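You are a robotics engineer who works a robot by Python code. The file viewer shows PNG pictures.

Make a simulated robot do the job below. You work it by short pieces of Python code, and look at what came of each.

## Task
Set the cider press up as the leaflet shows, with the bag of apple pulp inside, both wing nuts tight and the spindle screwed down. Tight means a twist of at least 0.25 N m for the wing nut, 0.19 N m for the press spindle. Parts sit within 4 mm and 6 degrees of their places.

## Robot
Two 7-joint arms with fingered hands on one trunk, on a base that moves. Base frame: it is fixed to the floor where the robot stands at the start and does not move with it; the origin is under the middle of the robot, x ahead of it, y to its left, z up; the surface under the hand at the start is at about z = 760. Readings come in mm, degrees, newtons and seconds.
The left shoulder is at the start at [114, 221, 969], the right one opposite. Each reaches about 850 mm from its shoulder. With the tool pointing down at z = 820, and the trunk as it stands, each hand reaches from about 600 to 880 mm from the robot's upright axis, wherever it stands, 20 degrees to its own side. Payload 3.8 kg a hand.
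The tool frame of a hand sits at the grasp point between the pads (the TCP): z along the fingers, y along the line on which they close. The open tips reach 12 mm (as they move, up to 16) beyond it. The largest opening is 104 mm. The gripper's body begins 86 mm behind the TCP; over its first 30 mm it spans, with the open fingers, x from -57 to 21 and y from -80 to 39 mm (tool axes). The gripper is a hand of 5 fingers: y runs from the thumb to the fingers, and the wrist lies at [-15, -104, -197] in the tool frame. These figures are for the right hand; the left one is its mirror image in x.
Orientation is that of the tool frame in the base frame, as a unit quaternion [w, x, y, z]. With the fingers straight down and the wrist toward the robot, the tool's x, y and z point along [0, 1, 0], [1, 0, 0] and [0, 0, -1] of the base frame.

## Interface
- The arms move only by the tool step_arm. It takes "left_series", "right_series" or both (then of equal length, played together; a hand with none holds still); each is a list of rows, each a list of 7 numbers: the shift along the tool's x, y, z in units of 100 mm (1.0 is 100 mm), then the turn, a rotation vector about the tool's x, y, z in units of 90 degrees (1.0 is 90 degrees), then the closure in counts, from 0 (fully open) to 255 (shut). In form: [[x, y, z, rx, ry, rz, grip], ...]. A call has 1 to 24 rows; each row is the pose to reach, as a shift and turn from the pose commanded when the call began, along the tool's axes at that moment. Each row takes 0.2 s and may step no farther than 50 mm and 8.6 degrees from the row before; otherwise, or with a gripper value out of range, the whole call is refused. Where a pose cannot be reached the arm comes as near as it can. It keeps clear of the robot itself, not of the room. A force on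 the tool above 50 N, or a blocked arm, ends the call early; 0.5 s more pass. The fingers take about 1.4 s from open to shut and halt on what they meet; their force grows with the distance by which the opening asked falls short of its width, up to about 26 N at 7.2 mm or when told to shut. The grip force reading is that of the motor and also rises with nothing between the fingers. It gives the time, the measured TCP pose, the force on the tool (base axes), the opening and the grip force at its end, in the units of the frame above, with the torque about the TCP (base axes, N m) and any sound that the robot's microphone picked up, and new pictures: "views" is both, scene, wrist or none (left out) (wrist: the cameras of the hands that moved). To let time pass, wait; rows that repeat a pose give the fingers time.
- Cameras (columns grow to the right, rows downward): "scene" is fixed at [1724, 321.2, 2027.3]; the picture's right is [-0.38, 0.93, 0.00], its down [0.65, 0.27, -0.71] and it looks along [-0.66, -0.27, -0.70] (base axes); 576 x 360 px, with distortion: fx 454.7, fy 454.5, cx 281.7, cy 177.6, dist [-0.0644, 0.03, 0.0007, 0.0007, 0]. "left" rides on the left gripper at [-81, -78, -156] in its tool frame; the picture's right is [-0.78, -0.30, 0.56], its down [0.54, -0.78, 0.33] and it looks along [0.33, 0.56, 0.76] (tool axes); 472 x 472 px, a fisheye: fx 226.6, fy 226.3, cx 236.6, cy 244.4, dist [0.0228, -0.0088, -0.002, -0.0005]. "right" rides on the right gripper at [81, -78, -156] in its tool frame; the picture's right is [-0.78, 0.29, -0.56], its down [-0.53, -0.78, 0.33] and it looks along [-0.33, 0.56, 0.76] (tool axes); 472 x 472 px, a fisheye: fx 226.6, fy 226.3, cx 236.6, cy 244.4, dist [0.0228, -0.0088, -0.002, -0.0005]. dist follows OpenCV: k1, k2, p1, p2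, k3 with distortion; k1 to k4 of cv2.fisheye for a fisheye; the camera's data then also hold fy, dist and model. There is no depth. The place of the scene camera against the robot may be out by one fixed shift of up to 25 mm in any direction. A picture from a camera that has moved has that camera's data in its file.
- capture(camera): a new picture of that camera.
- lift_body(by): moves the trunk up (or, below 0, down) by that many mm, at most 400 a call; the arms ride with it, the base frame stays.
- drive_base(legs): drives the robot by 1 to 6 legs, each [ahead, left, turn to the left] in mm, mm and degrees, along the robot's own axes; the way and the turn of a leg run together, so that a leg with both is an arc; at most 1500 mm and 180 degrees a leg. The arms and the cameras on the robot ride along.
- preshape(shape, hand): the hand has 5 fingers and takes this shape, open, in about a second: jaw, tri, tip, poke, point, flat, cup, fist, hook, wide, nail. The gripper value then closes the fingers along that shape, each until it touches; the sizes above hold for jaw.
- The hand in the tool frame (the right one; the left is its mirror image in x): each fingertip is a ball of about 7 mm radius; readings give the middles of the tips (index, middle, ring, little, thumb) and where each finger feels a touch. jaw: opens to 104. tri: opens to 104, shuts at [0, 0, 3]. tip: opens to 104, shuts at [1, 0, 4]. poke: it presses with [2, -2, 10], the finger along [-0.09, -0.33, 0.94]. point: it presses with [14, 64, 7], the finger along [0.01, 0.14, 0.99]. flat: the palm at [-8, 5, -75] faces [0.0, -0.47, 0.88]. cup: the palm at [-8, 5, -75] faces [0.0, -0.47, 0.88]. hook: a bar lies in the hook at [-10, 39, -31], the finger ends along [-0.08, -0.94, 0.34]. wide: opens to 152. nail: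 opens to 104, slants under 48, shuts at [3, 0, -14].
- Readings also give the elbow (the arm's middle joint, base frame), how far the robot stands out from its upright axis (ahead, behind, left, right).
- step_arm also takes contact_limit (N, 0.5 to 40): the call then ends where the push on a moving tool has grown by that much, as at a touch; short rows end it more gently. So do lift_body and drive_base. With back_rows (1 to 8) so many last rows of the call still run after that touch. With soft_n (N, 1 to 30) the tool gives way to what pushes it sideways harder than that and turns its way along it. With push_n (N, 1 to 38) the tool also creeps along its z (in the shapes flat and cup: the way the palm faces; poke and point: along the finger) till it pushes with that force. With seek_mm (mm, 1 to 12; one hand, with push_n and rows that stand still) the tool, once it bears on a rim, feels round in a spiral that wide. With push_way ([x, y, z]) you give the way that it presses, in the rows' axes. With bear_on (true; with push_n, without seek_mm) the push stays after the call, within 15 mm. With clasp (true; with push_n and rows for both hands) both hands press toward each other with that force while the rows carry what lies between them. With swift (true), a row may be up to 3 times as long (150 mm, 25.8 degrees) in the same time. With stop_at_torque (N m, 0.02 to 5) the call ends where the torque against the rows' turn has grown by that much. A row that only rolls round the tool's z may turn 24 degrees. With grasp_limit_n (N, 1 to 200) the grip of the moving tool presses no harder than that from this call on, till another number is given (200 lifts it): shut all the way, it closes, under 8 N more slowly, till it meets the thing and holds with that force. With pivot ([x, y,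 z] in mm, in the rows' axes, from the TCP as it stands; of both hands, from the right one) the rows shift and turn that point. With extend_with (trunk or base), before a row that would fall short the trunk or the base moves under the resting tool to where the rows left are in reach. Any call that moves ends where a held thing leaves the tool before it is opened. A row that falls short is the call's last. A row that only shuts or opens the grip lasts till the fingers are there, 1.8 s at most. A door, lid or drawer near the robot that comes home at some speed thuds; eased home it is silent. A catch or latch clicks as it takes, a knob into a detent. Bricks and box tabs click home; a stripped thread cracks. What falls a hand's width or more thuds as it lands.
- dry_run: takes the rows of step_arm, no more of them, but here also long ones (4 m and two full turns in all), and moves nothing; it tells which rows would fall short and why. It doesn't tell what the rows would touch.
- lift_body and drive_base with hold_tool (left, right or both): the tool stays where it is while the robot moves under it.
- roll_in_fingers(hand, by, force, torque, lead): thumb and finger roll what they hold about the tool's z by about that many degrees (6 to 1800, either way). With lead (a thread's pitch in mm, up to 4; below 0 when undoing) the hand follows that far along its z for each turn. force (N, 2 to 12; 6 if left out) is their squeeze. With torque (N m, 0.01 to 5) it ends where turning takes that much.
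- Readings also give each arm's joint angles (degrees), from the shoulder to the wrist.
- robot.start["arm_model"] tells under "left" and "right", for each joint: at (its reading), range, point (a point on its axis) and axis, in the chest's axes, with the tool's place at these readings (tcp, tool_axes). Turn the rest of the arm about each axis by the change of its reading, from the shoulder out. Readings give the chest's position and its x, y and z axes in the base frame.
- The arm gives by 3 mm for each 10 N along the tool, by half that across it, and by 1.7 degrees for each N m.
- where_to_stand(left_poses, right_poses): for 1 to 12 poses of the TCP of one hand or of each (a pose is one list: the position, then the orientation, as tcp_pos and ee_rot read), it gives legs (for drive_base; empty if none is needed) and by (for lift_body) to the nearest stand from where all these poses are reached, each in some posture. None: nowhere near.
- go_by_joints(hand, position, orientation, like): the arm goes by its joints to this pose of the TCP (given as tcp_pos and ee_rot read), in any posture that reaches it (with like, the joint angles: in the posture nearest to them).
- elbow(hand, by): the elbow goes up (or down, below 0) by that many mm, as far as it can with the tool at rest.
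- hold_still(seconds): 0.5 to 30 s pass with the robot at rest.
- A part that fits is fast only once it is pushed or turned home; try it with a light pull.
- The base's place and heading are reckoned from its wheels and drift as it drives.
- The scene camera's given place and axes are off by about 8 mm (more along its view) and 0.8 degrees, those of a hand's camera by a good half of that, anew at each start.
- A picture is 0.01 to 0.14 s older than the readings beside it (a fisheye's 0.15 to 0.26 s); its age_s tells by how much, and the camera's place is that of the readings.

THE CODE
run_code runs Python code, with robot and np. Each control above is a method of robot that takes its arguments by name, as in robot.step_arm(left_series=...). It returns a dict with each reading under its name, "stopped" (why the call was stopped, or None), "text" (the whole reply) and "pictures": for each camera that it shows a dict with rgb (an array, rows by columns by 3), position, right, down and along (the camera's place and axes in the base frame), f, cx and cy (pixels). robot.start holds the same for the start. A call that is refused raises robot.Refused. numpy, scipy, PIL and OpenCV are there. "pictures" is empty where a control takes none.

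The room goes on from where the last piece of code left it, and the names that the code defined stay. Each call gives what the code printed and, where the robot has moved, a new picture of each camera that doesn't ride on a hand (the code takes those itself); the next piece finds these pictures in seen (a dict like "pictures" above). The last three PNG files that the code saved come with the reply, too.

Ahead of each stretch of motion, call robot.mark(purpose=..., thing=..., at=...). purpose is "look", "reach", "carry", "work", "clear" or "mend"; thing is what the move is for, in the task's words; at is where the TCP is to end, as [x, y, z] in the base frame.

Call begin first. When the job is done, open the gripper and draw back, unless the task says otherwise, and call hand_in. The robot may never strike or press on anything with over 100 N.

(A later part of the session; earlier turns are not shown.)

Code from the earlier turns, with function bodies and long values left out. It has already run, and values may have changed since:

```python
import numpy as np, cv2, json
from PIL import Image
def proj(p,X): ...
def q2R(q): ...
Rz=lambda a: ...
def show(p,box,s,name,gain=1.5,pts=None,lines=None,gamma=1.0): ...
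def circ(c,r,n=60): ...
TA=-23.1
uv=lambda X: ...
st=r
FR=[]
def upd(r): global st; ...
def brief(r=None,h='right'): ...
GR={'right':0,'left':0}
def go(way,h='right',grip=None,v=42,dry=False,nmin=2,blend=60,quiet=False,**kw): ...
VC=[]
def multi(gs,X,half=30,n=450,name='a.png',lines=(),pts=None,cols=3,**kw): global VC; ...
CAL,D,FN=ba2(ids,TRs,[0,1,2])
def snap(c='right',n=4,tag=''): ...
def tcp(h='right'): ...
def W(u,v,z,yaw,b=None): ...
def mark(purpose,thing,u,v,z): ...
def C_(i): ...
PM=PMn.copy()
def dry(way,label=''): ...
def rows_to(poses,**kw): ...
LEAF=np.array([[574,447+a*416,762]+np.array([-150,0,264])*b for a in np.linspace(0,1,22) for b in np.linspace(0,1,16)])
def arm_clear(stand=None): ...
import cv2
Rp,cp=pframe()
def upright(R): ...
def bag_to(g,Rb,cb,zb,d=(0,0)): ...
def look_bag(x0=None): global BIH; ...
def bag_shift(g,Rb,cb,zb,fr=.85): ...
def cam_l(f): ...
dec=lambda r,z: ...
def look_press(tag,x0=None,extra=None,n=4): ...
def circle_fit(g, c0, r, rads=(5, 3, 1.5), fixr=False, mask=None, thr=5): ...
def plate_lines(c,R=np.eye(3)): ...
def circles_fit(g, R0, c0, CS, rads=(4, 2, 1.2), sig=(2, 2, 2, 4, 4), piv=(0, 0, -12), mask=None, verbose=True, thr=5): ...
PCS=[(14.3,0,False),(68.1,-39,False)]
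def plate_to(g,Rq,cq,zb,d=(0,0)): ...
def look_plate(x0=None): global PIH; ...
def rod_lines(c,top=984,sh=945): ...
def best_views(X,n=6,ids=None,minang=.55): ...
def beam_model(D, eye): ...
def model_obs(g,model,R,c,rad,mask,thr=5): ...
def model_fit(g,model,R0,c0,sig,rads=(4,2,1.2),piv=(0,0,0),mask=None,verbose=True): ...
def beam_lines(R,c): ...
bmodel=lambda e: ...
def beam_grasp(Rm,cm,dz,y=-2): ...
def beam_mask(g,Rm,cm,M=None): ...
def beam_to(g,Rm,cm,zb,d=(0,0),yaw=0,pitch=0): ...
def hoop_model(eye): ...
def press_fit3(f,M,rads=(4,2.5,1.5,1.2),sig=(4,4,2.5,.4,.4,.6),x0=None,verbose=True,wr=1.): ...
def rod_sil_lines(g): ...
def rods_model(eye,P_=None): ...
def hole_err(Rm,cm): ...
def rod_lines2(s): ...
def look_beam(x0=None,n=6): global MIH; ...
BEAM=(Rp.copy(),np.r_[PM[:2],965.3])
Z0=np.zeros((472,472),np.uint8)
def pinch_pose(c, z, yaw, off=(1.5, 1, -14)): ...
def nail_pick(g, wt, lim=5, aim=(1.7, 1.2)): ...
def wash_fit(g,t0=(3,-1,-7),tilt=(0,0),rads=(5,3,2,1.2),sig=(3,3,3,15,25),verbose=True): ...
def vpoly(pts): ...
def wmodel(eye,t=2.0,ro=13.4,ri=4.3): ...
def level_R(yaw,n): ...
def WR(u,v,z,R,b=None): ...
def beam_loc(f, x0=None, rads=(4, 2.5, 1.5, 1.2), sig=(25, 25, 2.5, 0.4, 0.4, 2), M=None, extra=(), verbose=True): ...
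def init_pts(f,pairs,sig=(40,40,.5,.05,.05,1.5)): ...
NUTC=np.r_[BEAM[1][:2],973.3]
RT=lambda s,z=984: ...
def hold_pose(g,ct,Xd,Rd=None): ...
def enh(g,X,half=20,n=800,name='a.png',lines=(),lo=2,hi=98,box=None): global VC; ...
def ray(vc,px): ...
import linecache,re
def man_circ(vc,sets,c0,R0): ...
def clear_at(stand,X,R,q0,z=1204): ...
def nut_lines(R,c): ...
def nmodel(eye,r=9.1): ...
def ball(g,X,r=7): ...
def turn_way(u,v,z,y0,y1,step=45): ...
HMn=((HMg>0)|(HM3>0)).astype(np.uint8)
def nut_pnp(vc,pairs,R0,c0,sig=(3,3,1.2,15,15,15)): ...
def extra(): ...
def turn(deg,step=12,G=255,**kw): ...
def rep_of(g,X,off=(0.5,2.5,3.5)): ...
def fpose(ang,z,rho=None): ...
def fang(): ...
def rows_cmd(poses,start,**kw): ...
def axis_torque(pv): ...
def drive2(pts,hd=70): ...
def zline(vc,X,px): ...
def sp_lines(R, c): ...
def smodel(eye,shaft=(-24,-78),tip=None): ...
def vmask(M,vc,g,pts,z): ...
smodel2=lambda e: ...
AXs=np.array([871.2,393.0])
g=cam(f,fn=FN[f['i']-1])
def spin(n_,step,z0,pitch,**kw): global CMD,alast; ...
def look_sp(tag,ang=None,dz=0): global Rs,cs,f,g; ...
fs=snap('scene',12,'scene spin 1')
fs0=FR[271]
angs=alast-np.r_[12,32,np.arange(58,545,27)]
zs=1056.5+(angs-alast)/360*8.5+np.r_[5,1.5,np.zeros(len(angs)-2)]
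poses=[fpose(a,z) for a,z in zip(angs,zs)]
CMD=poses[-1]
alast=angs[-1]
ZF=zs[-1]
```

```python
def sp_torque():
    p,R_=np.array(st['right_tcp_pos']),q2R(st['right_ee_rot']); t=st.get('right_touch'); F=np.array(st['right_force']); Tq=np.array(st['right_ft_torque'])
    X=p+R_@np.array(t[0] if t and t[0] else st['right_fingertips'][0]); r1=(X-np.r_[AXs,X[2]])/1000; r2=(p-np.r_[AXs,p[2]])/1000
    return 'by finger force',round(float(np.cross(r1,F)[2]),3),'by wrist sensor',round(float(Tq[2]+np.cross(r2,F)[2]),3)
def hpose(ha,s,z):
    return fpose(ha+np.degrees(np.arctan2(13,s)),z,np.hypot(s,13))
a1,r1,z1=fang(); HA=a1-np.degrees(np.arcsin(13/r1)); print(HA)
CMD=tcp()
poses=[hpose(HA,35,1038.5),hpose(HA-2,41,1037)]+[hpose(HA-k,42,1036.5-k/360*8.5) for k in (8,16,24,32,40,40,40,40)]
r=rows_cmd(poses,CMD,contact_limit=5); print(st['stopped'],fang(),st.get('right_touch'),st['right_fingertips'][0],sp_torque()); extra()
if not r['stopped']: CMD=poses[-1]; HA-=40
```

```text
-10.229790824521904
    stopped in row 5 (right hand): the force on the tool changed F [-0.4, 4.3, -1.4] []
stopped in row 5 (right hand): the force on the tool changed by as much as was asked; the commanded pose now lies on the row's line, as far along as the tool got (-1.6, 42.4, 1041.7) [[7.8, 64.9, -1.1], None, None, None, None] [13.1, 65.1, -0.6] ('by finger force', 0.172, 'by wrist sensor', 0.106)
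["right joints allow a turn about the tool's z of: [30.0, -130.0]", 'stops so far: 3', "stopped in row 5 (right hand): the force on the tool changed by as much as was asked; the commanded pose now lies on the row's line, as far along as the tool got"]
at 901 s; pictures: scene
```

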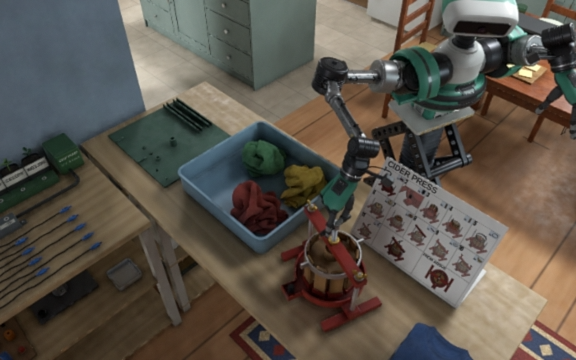

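```python
def push_step(mm):
    p,R_=tcp(); a,r_,z=fang(); ha=np.radians(a-np.degrees(np.arcsin(13/r_))); dv=np.array([np.sin(ha),-np.cos(ha),0])*mm
    rows_to([(p+dv*.5,R_)]+[(p+dv,R_)]*5); print(fang(),st.get('right_touch'),st['right_fingertips'][0],sp_torque(),st['right_ft_torque']); return sp_torque()[1]
tq=push_step(3)
if tq<.27: tq=push_step(2.5)
```

```text
None F [1.7, 4.1, 0.6] z 1053.5 []
(-2.6, 41.6, 1040.1) [[9.2, 62.6, -1.1], None, None, None, None] [13.9, 63.1, 0.2] ('by finger force', 0.174, 'by wrist sensor', 0.176) [0.05, 0.01, 0.27]
    None F [3.5, 7.2, -0.8] z 1054.4 []
(-1.8, 42.2, 1041.5) [[9.5, 62.3, -1.3], None, None, None, None] [15.2, 63.1, -0.1] ('by finger force', 0.311, 'by wrist sensor', 0.238) [0.08, -0.04, 0.4]
at 904 s; pictures: scene
```

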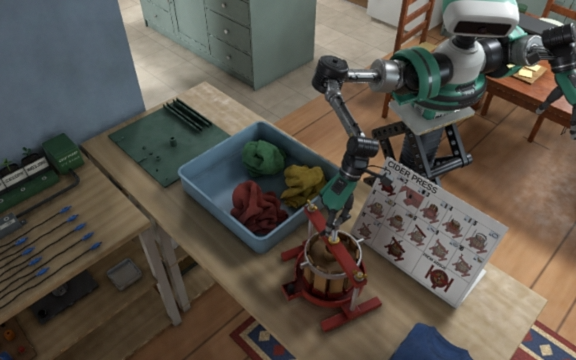

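```python
tq=push_step(2.0); extra()
look_sp('spindle tight')
multi([C_(278),g],np.r_[NUTC[:2],1000],half=100,n=700,name='a.png',gain=1.4,lines=beam_lines(*BEAM),cols=2)
```

```text
None F [4.6, 8.9, -1.4] z 1053.3 []
(-3.7, 38.6, 1040.2) [[9.1, 62.7, -1.6], None, None, None, None] [14.7, 61.9, 0.4] ('by finger force', 0.376, 'by wrist sensor', 0.284) [0.11, 0.0, 0.5]
["right joints allow a turn about the tool's z of: [30.0, -130.0]", 'stops so far: 3']
frame 279 fn [-1.96  1.54  0.98 -0.37 -0.41  0.08] n [272, 64, 47] med 0.3
at 906 s; pictures: scene, a.png
```

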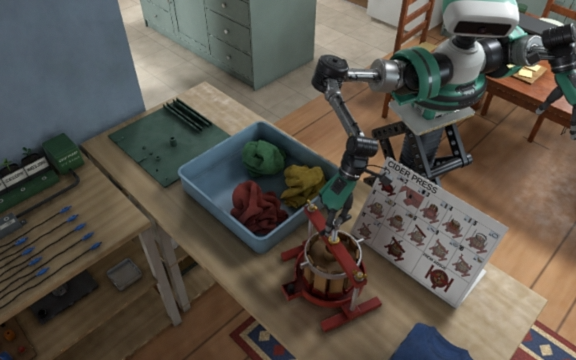

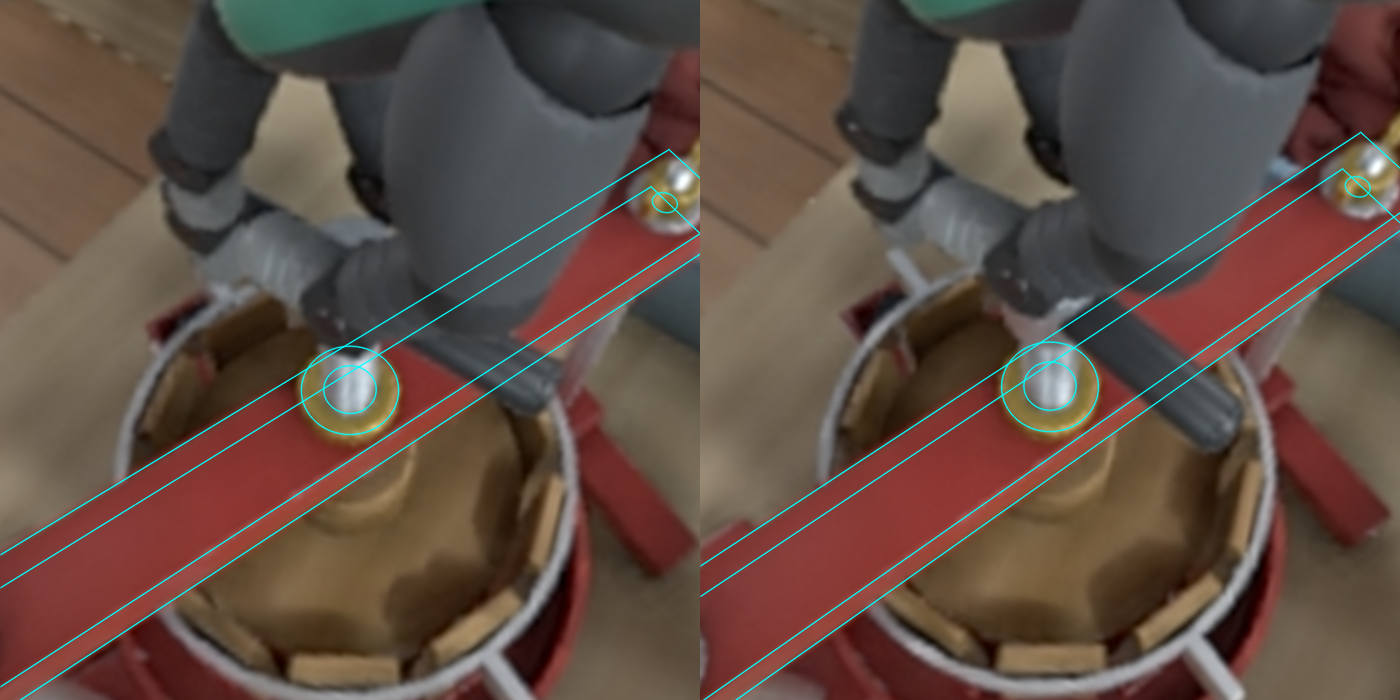

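```python
mark('clear','press spindle',600,400,1130)
p,R_=tcp(); a,r_,z=fang(); ha=np.radians(a-np.degrees(np.arcsin(13/r_))); bk=-np.array([np.sin(ha),-np.cos(ha),0])
way=[(p+bk*14+[0,0,2],R_,5),(p+bk*16+[0,0,60],R_,20),W(590,400,1135,10)]; dry(way)
go(way,v=28)
upd(robot.preshape(shape='jaw',hand='right')); GR['right']=0; brief(); arm_clear()
f=snap('right',12,'final'); FN[f['i']]=beam_loc(f,FN[279],rads=(7,4,2,1.2),sig=(6,6,3,.5,.5,.8),M=HMn*0); g=C_(f['i'])
show(g,(0,0,472,472),2,'b.png',gain=1.3)
multi([g],np.r_[NUTC[:2],930],half=190,n=1100,name='a.png',gain=1.4)
```

```text
6 every row is in reach
t 908.7 stop None | uv [ 497.6  539.1 1135.8] yaw 21.3 zaxis [-0. -0. -1.] F [0.4, -0.2, -0.3] T [0.0, -0.02, 0.0] open 0.0 gf 0.1
   q [95.0, 144.6, -60.2, 137.1, 81.7, -88.7, 54.1] elbow [ 330.  190. 1211.] base [111.6, 407.0, 61.1] chestz 1202.5
   >> right joints allow a turn about the tool's z of: [130.0, -210.0]
   >> stops so far: 3
t 909.6 stop None | uv [ 497.8  538.9 1135.8] yaw 21.5 zaxis [-0. -0. -1.] F [0.9, 0.2, -0.2] T [0.0, -0.03, 0.02] open 94.1 gf 0.1
   q [95.0, 144.6, -60.2, 137.0, 81.8, -88.6, 54.0] elbow [ 330.  190. 1211.] base [111.6, 407.0, 61.1] chestz 1202.5
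   >> stops so far: 3
elbow [ 342.   97. 1215.] to leaflet 266 lowest over table 1264
frame 280 fn [-7.38 -1.74  2.42 -0.38 -0.43 -0.15] n [267, 57, 130] med 0.24
at 918 s; pictures: scene, b.png, a.png
```

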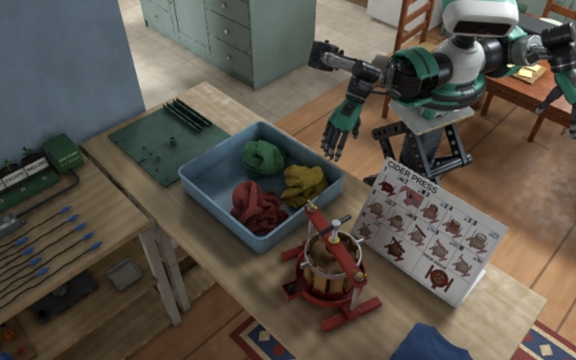

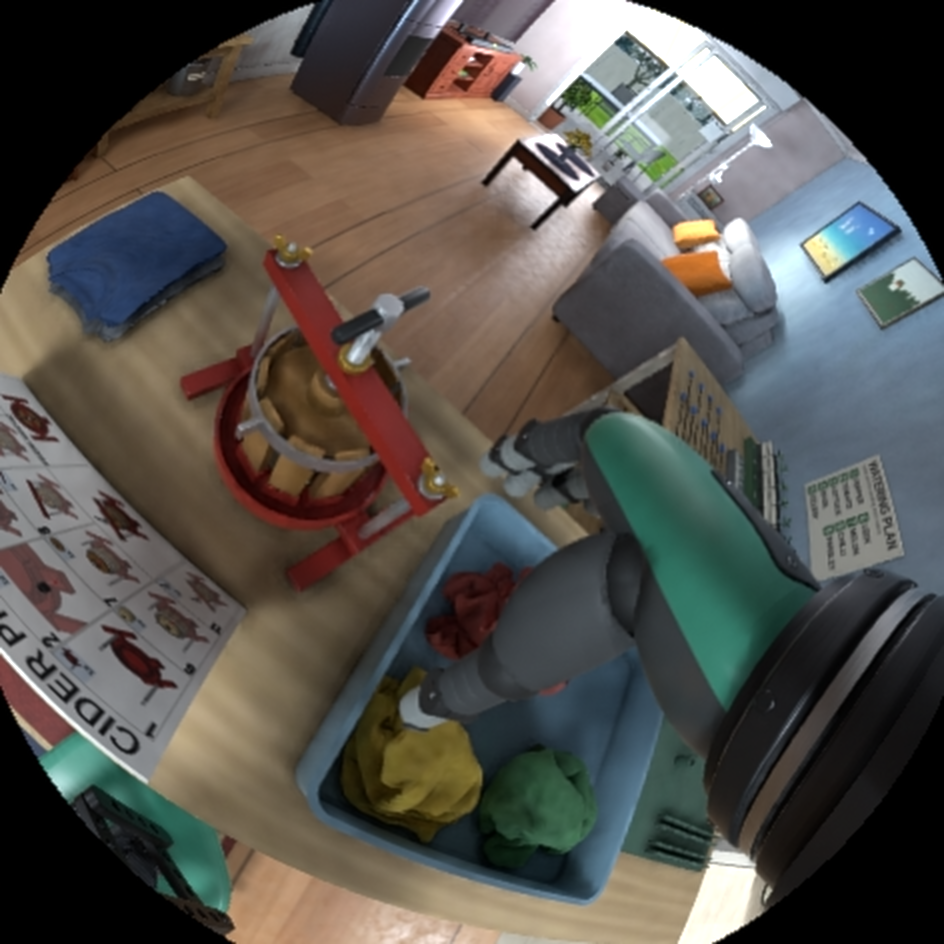

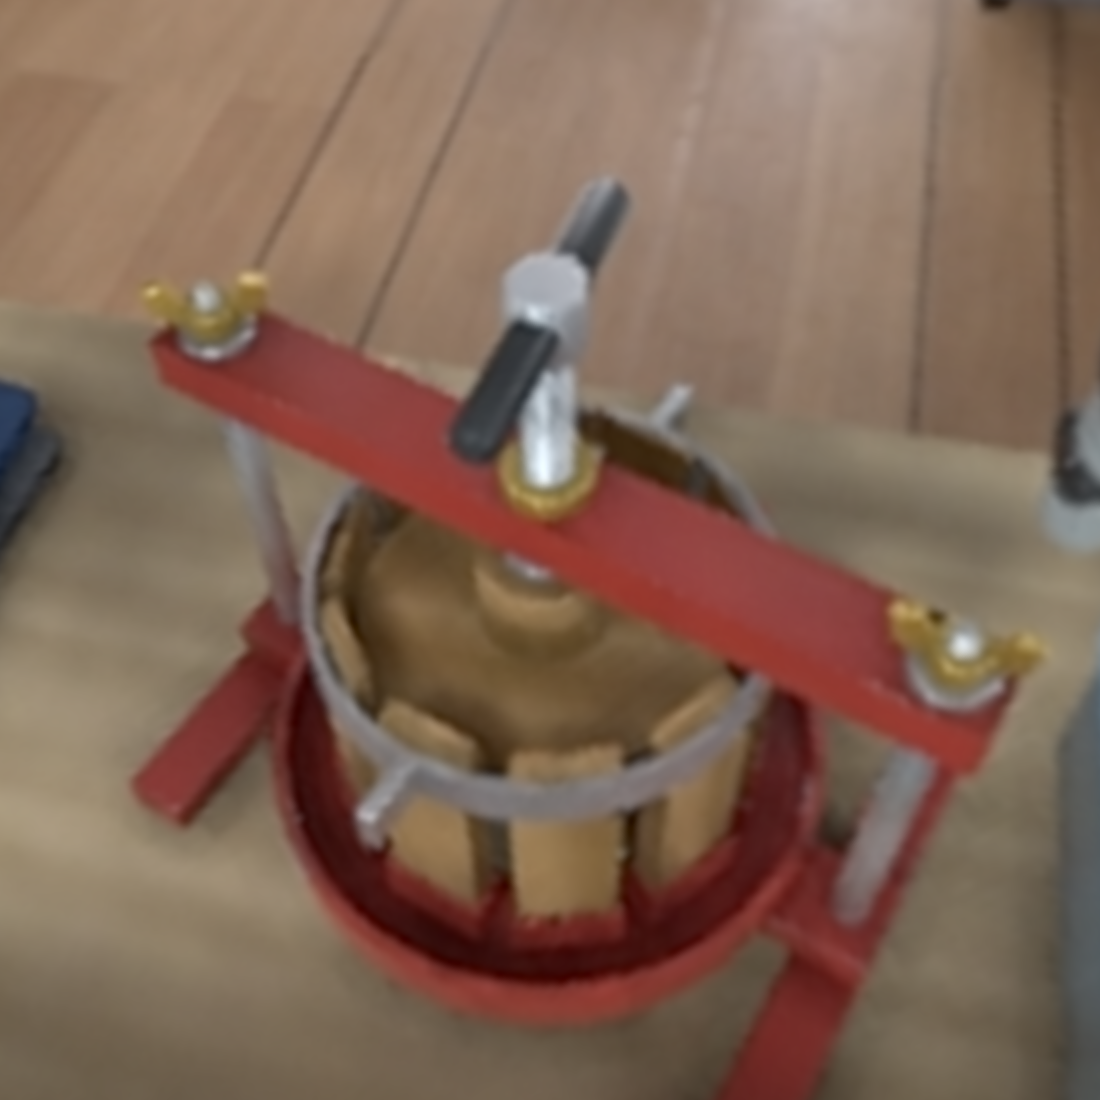

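```python
Rs,cs,s_=model_fit(g,lambda e:smodel(e,shaft=(-30,-68)),Rz(TA-15),np.r_[NUTC[:2],1048.5],(1,1,4,1,1,10),rads=(4,2,1.2),mask=Z0); print('head top',uv(cs),'axis',uv(Rs[:,2]),'handle',np.degrees(np.arctan2(Rs[1,0],Rs[0,0]))-TA)
multi([g],np.r_[NUTC[:2],975],half=80,n=800,name='a.png',gain=1.5,lines=sp_lines(Rs,cs)+[circ(np.r_[NUTC[:2],936.5],22,36)])
fs=snap('scene',10,'final scene'); s0=robot.start['pictures']['scene']['rgb'].astype(np.float32) if 'pictures' in robot.start else FR[0]['f32']
Image.fromarray(np.clip(np.vstack([cv2.resize(x,(1152,720),interpolation=cv2.INTER_CUBIC) for x in (s0,fs['f32'])])*1.25,0,255).astype(np.uint8)).save('b.png')
print([(fr['i'],fr['tag']) for fr in FR if 'leaf' in fr['tag'].lower()])
g7=C_(267); print(uv(LEAF[0]),uv(LEAF[-1]))
show(C_(226),(60,130,150,220),10,'c.png',gain=1.7);
```

```text
fit [-0.34  0.87  1.07 -0.37 -0.43  6.71] n 216 med 0.16 score 124.7
head top [ 768.81  526.2  1049.57] axis [-0.01  0.01  1.  ] handle -8.286654843705072
[]
[352.6  636.36 762.  ] [  51.42  960.16 1026.  ]
at 925 s; pictures: a.png, b.png, c.png
```

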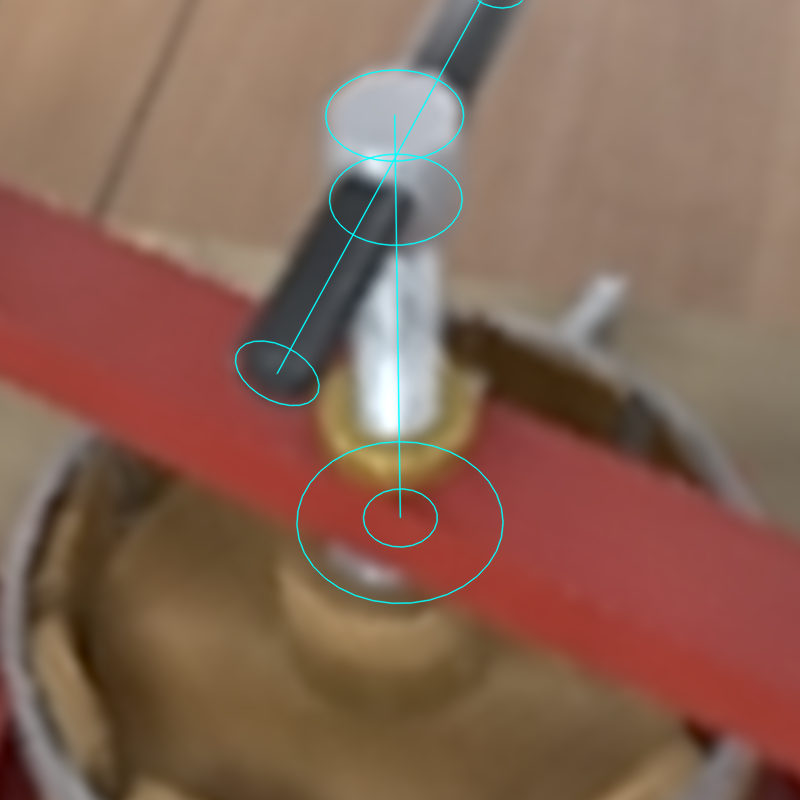

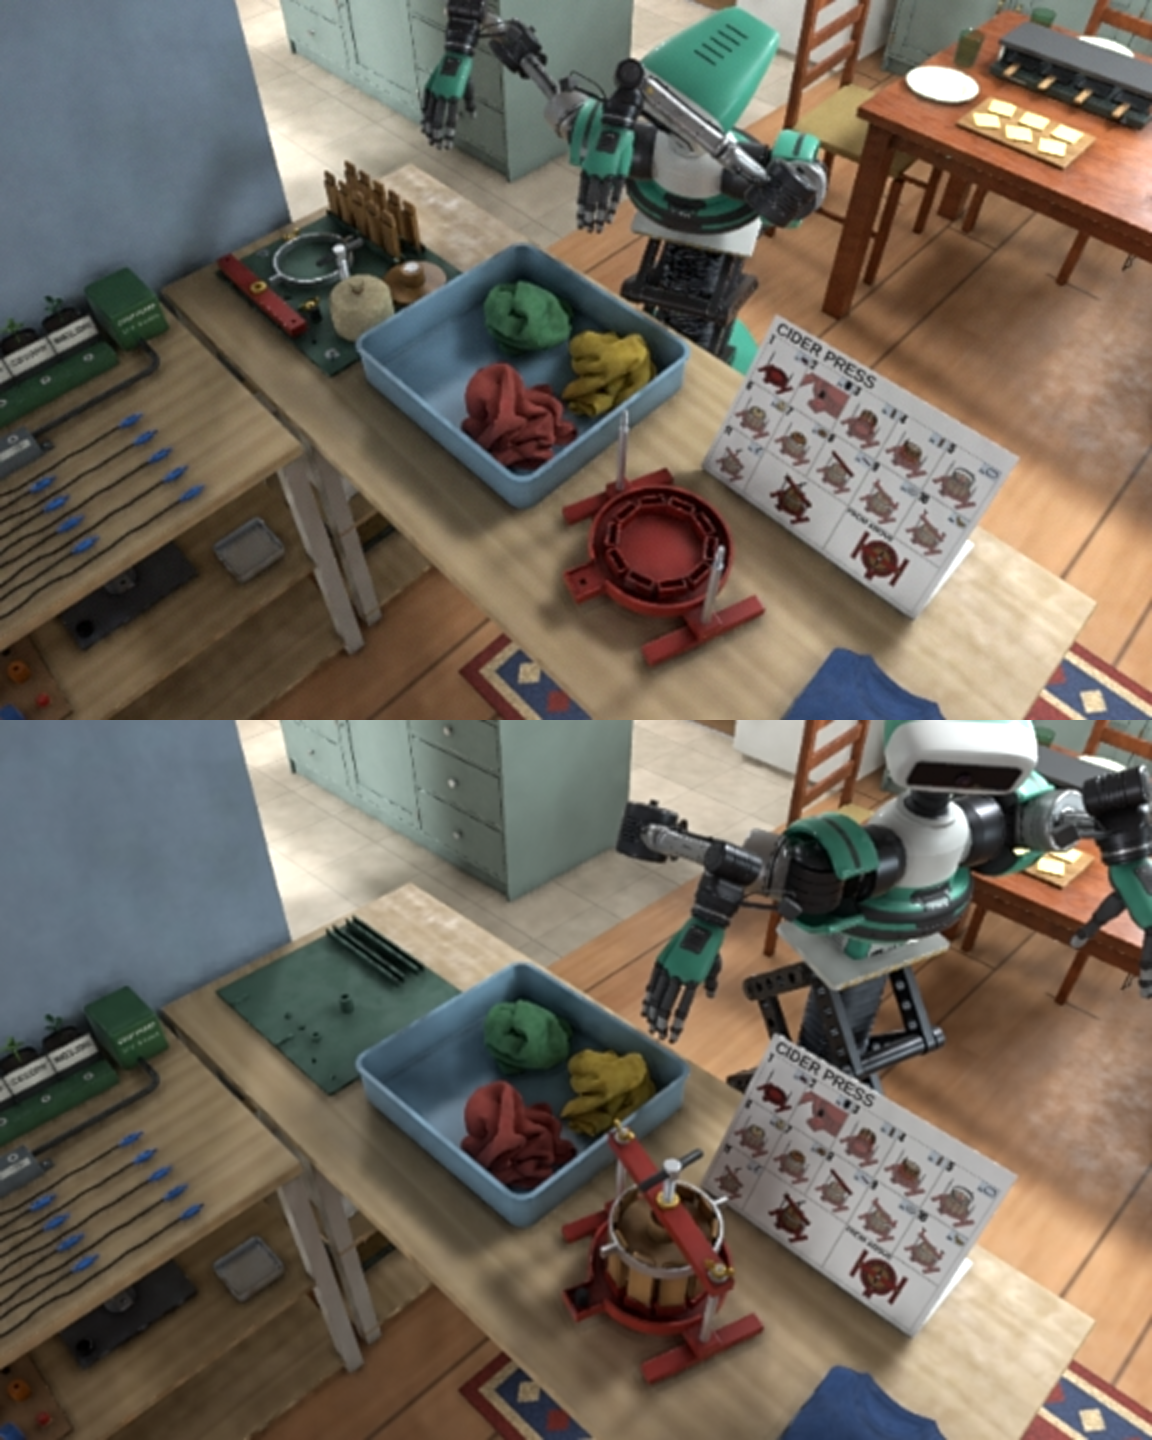

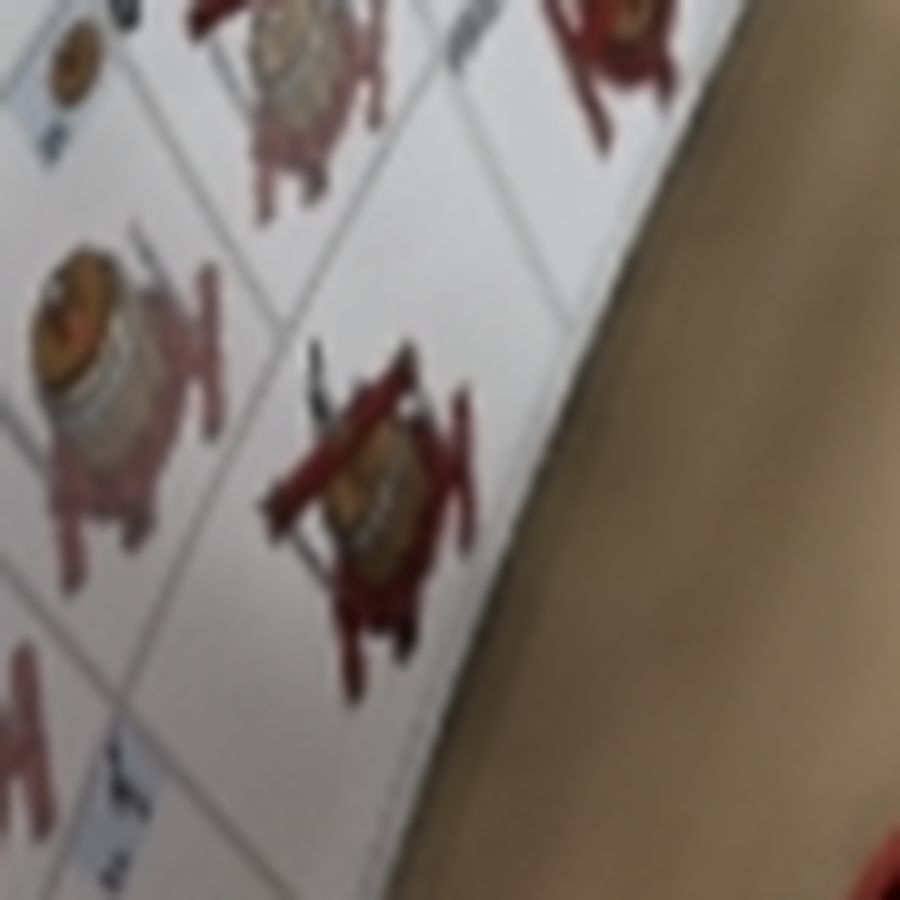

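```python
ids=[206,233,267,277,279,280]
gs=[C_(i) for i in ids]
multi(gs,np.r_[NUTC[:2],930],half=55,n=520,name='a.png',gain=1.8,lines=[circ(np.r_[NUTC[:2],936.5],22,48)],cols=3)
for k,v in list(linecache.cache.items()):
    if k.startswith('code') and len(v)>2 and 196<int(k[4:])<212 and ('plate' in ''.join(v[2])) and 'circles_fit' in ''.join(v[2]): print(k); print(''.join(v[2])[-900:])
```

```text
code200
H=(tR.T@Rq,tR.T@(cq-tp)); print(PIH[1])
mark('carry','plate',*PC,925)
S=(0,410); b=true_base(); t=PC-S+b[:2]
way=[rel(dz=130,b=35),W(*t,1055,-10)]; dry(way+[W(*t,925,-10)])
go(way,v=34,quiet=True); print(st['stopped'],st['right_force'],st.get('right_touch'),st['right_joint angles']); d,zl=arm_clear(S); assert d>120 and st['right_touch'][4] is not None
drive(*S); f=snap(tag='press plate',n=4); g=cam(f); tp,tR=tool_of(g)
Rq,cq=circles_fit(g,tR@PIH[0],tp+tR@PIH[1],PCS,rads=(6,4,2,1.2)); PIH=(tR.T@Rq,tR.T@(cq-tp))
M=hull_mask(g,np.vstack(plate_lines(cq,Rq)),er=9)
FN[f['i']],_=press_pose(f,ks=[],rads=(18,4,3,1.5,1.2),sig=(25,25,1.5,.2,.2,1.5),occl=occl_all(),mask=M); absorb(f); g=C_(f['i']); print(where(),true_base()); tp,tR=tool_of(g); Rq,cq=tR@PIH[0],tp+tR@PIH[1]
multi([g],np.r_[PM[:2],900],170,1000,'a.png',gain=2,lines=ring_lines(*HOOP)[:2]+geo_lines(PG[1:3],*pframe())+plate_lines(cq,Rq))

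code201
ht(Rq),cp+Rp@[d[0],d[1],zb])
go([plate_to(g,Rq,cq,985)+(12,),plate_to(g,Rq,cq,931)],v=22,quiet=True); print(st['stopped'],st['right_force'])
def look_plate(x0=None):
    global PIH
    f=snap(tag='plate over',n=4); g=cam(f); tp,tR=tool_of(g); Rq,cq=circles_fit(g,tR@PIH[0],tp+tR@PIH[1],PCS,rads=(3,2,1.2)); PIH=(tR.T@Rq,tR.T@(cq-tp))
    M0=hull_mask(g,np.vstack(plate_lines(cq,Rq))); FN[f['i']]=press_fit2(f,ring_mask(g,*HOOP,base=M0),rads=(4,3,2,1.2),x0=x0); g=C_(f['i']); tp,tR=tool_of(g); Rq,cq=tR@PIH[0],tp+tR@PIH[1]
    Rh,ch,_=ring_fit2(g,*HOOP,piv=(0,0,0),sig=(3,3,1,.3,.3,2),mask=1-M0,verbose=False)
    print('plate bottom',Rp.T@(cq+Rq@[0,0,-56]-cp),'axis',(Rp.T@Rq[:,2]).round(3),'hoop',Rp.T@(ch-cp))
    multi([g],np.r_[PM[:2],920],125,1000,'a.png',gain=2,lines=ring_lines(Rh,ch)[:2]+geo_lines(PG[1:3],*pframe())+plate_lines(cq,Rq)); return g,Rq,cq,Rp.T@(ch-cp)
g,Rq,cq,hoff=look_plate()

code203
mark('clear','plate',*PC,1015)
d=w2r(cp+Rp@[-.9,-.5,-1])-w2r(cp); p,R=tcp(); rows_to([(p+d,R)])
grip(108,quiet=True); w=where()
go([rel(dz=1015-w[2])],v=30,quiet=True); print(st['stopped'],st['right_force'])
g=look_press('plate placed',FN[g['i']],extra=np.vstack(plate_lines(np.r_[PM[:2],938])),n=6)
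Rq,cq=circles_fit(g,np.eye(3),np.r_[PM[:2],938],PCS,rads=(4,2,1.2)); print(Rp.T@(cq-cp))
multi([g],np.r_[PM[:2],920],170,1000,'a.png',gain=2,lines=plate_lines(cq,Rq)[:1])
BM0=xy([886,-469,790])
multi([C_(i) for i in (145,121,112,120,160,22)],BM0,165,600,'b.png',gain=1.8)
at 925 s; pictures: a.png
```

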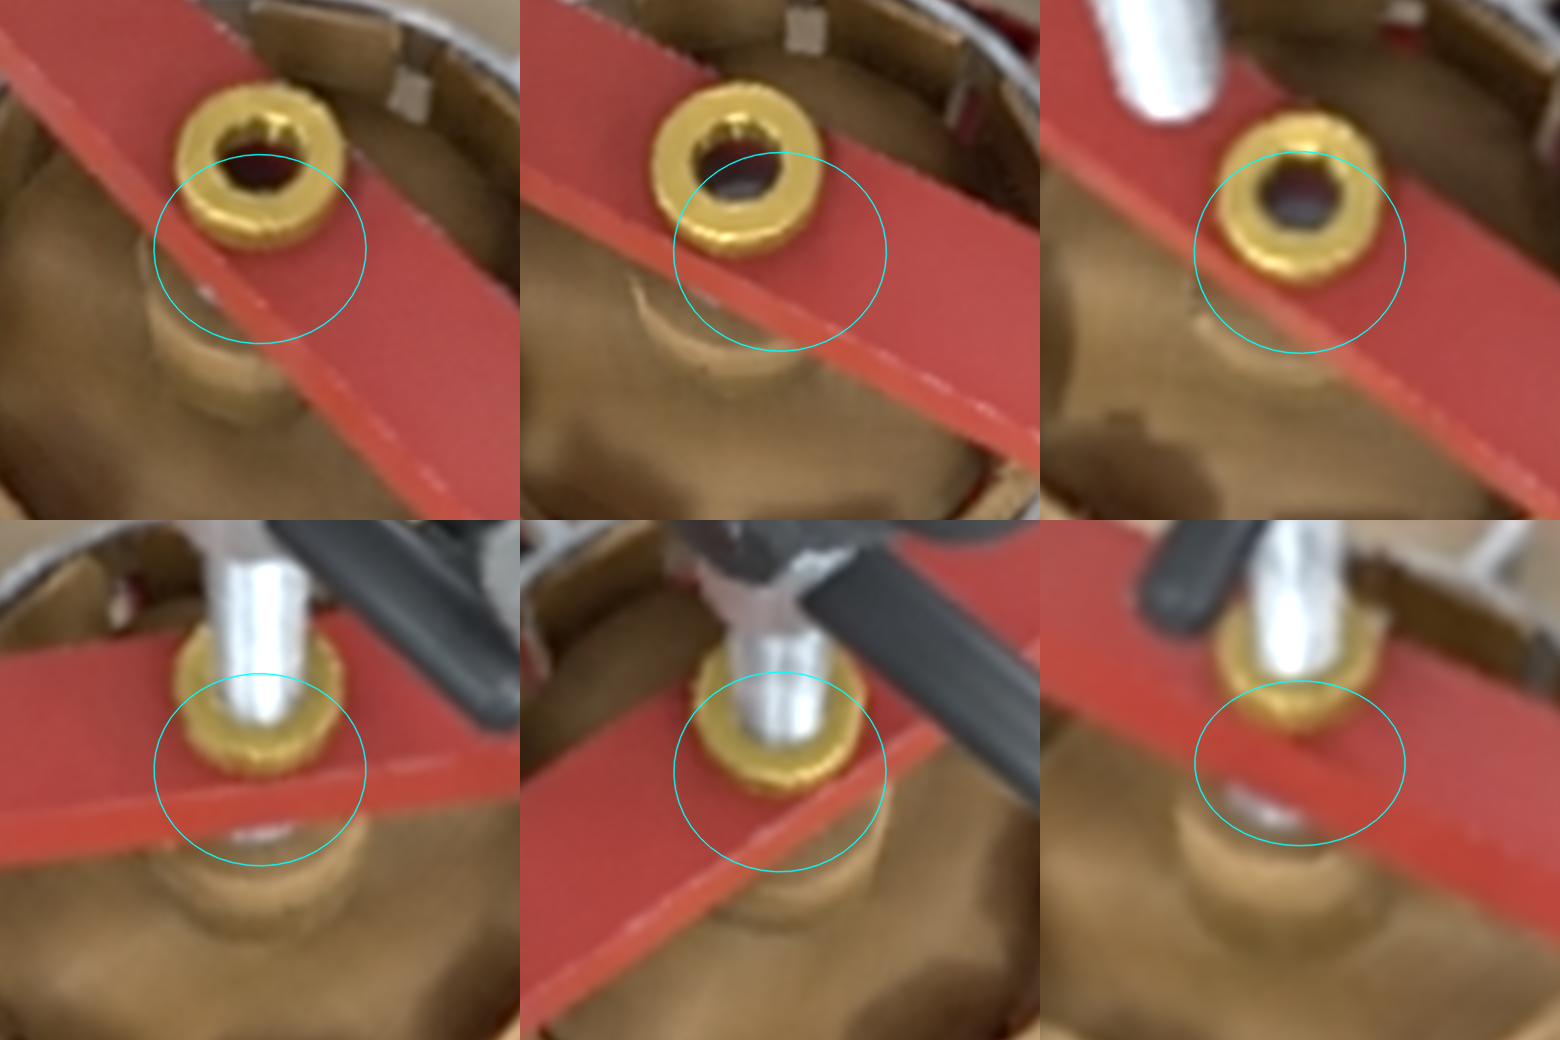

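```python
print(PCS)
ids=[190,200,206,217,226,267,275,277,279,280]; outs=[]
for i in ids:
    gi=C_(i)
    if i in (226,):
        FN[i]=beam_loc(FR[i],np.array([-3,-8,0,0,0,0.]),rads=(7,4,2,1.2),sig=(9,9,3,.6,.6,.8),M=HMn,verbose=False); gi=C_(i)
    Mb=1-beam_mask(gi,*BEAM,np.ones((472,472),np.uint8)) if i>195 else Z0
    Rq,cq=circles_fit(gi,np.eye(3),np.r_[PM[:2],936.5],PCS,rads=(3,2,1.2),sig=(3,3,1.5,1,1),mask=Mb,verbose=False); outs.append((gi,Rq,cq))
    e=gi['position']-cq; print(i,FR[i]['tag'],'press frame',(Rp.T@(cq-cp)).round(1),'axis',(Rp.T@Rq[:,2]).round(3),'cam dir',(Rp.T@e/np.linalg.norm(e)).round(2))
multi([o[0] for o in (outs[0],outs[2],outs[7],outs[9])],np.r_[NUTC[:2],915],half=85,n=650,name='a.png',gain=2,lines=plate_lines(np.r_[PM[:2],936.5]),cols=2)
```

```text
[(14.3, 0, False), (68.1, -39, False)]
190 plate placed press frame [ -0.7   1.  935.8] axis [-0.01  0.    1.  ] cam dir [-0.33  0.26  0.91]
200 beam placed press frame [ -0.7  -0.2 936. ] axis [ 0.   -0.01  1.  ] cam dir [-0.29  0.32  0.9 ]
206 washerA over right rod press frame [ -1.    0.8 936.5] axis [ 0.01 -0.    1.  ] cam dir [-0.3  -0.34  0.89]
217 washerB over left rod press frame [  2.1   0.3 936.3] axis [ 0.   -0.01  1.  ] cam dir [-0.43  0.43  0.79]
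226 nutB over right rod press frame [ -1.5  -2.1 936.1] axis [ 0.   -0.01  1.  ] cam dir [-0.27 -0.61  0.74]
267 spindle over press press frame [ -2.1  -1.4 936.9] axis [-0.  0.  1.] cam dir [-0.24 -0.18  0.96]
275 spindle spin 1 press frame [ -0.8   1.2 936.5] axis [-0.   -0.01  1.  ] cam dir [-0.32  0.22  0.92]
277 spindle spin 2 press frame [ -0.    1.  936.2] axis [0.01 0.   1.  ] cam dir [-0.42  0.06  0.91]
279 spindle tight press frame [ -1.6   2.6 936.7] axis [-0. -0.  1.] cam dir [-0.27  0.19  0.94]
280 final press frame [  4.8   3.4 937.3] axis [0. 0. 1.] cam dir [-0.54 -0.33  0.78]
at 925 s; pictures: a.png
```

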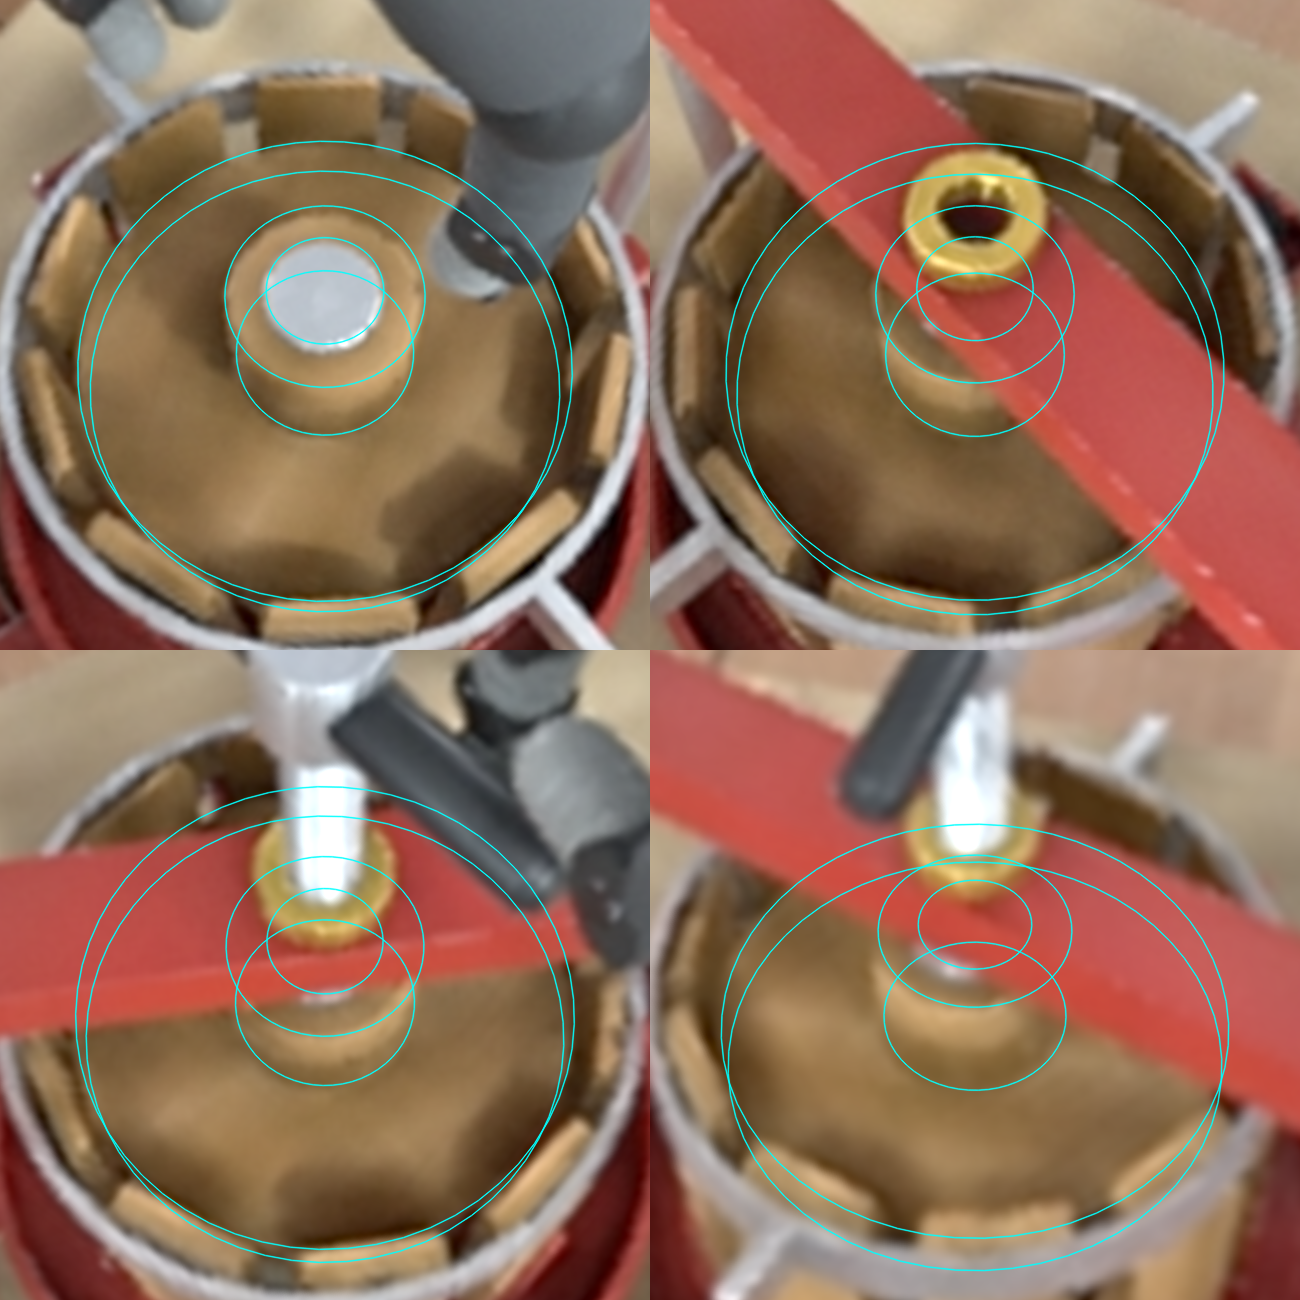

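Request:
hand_in()

```text
Handed in.
```

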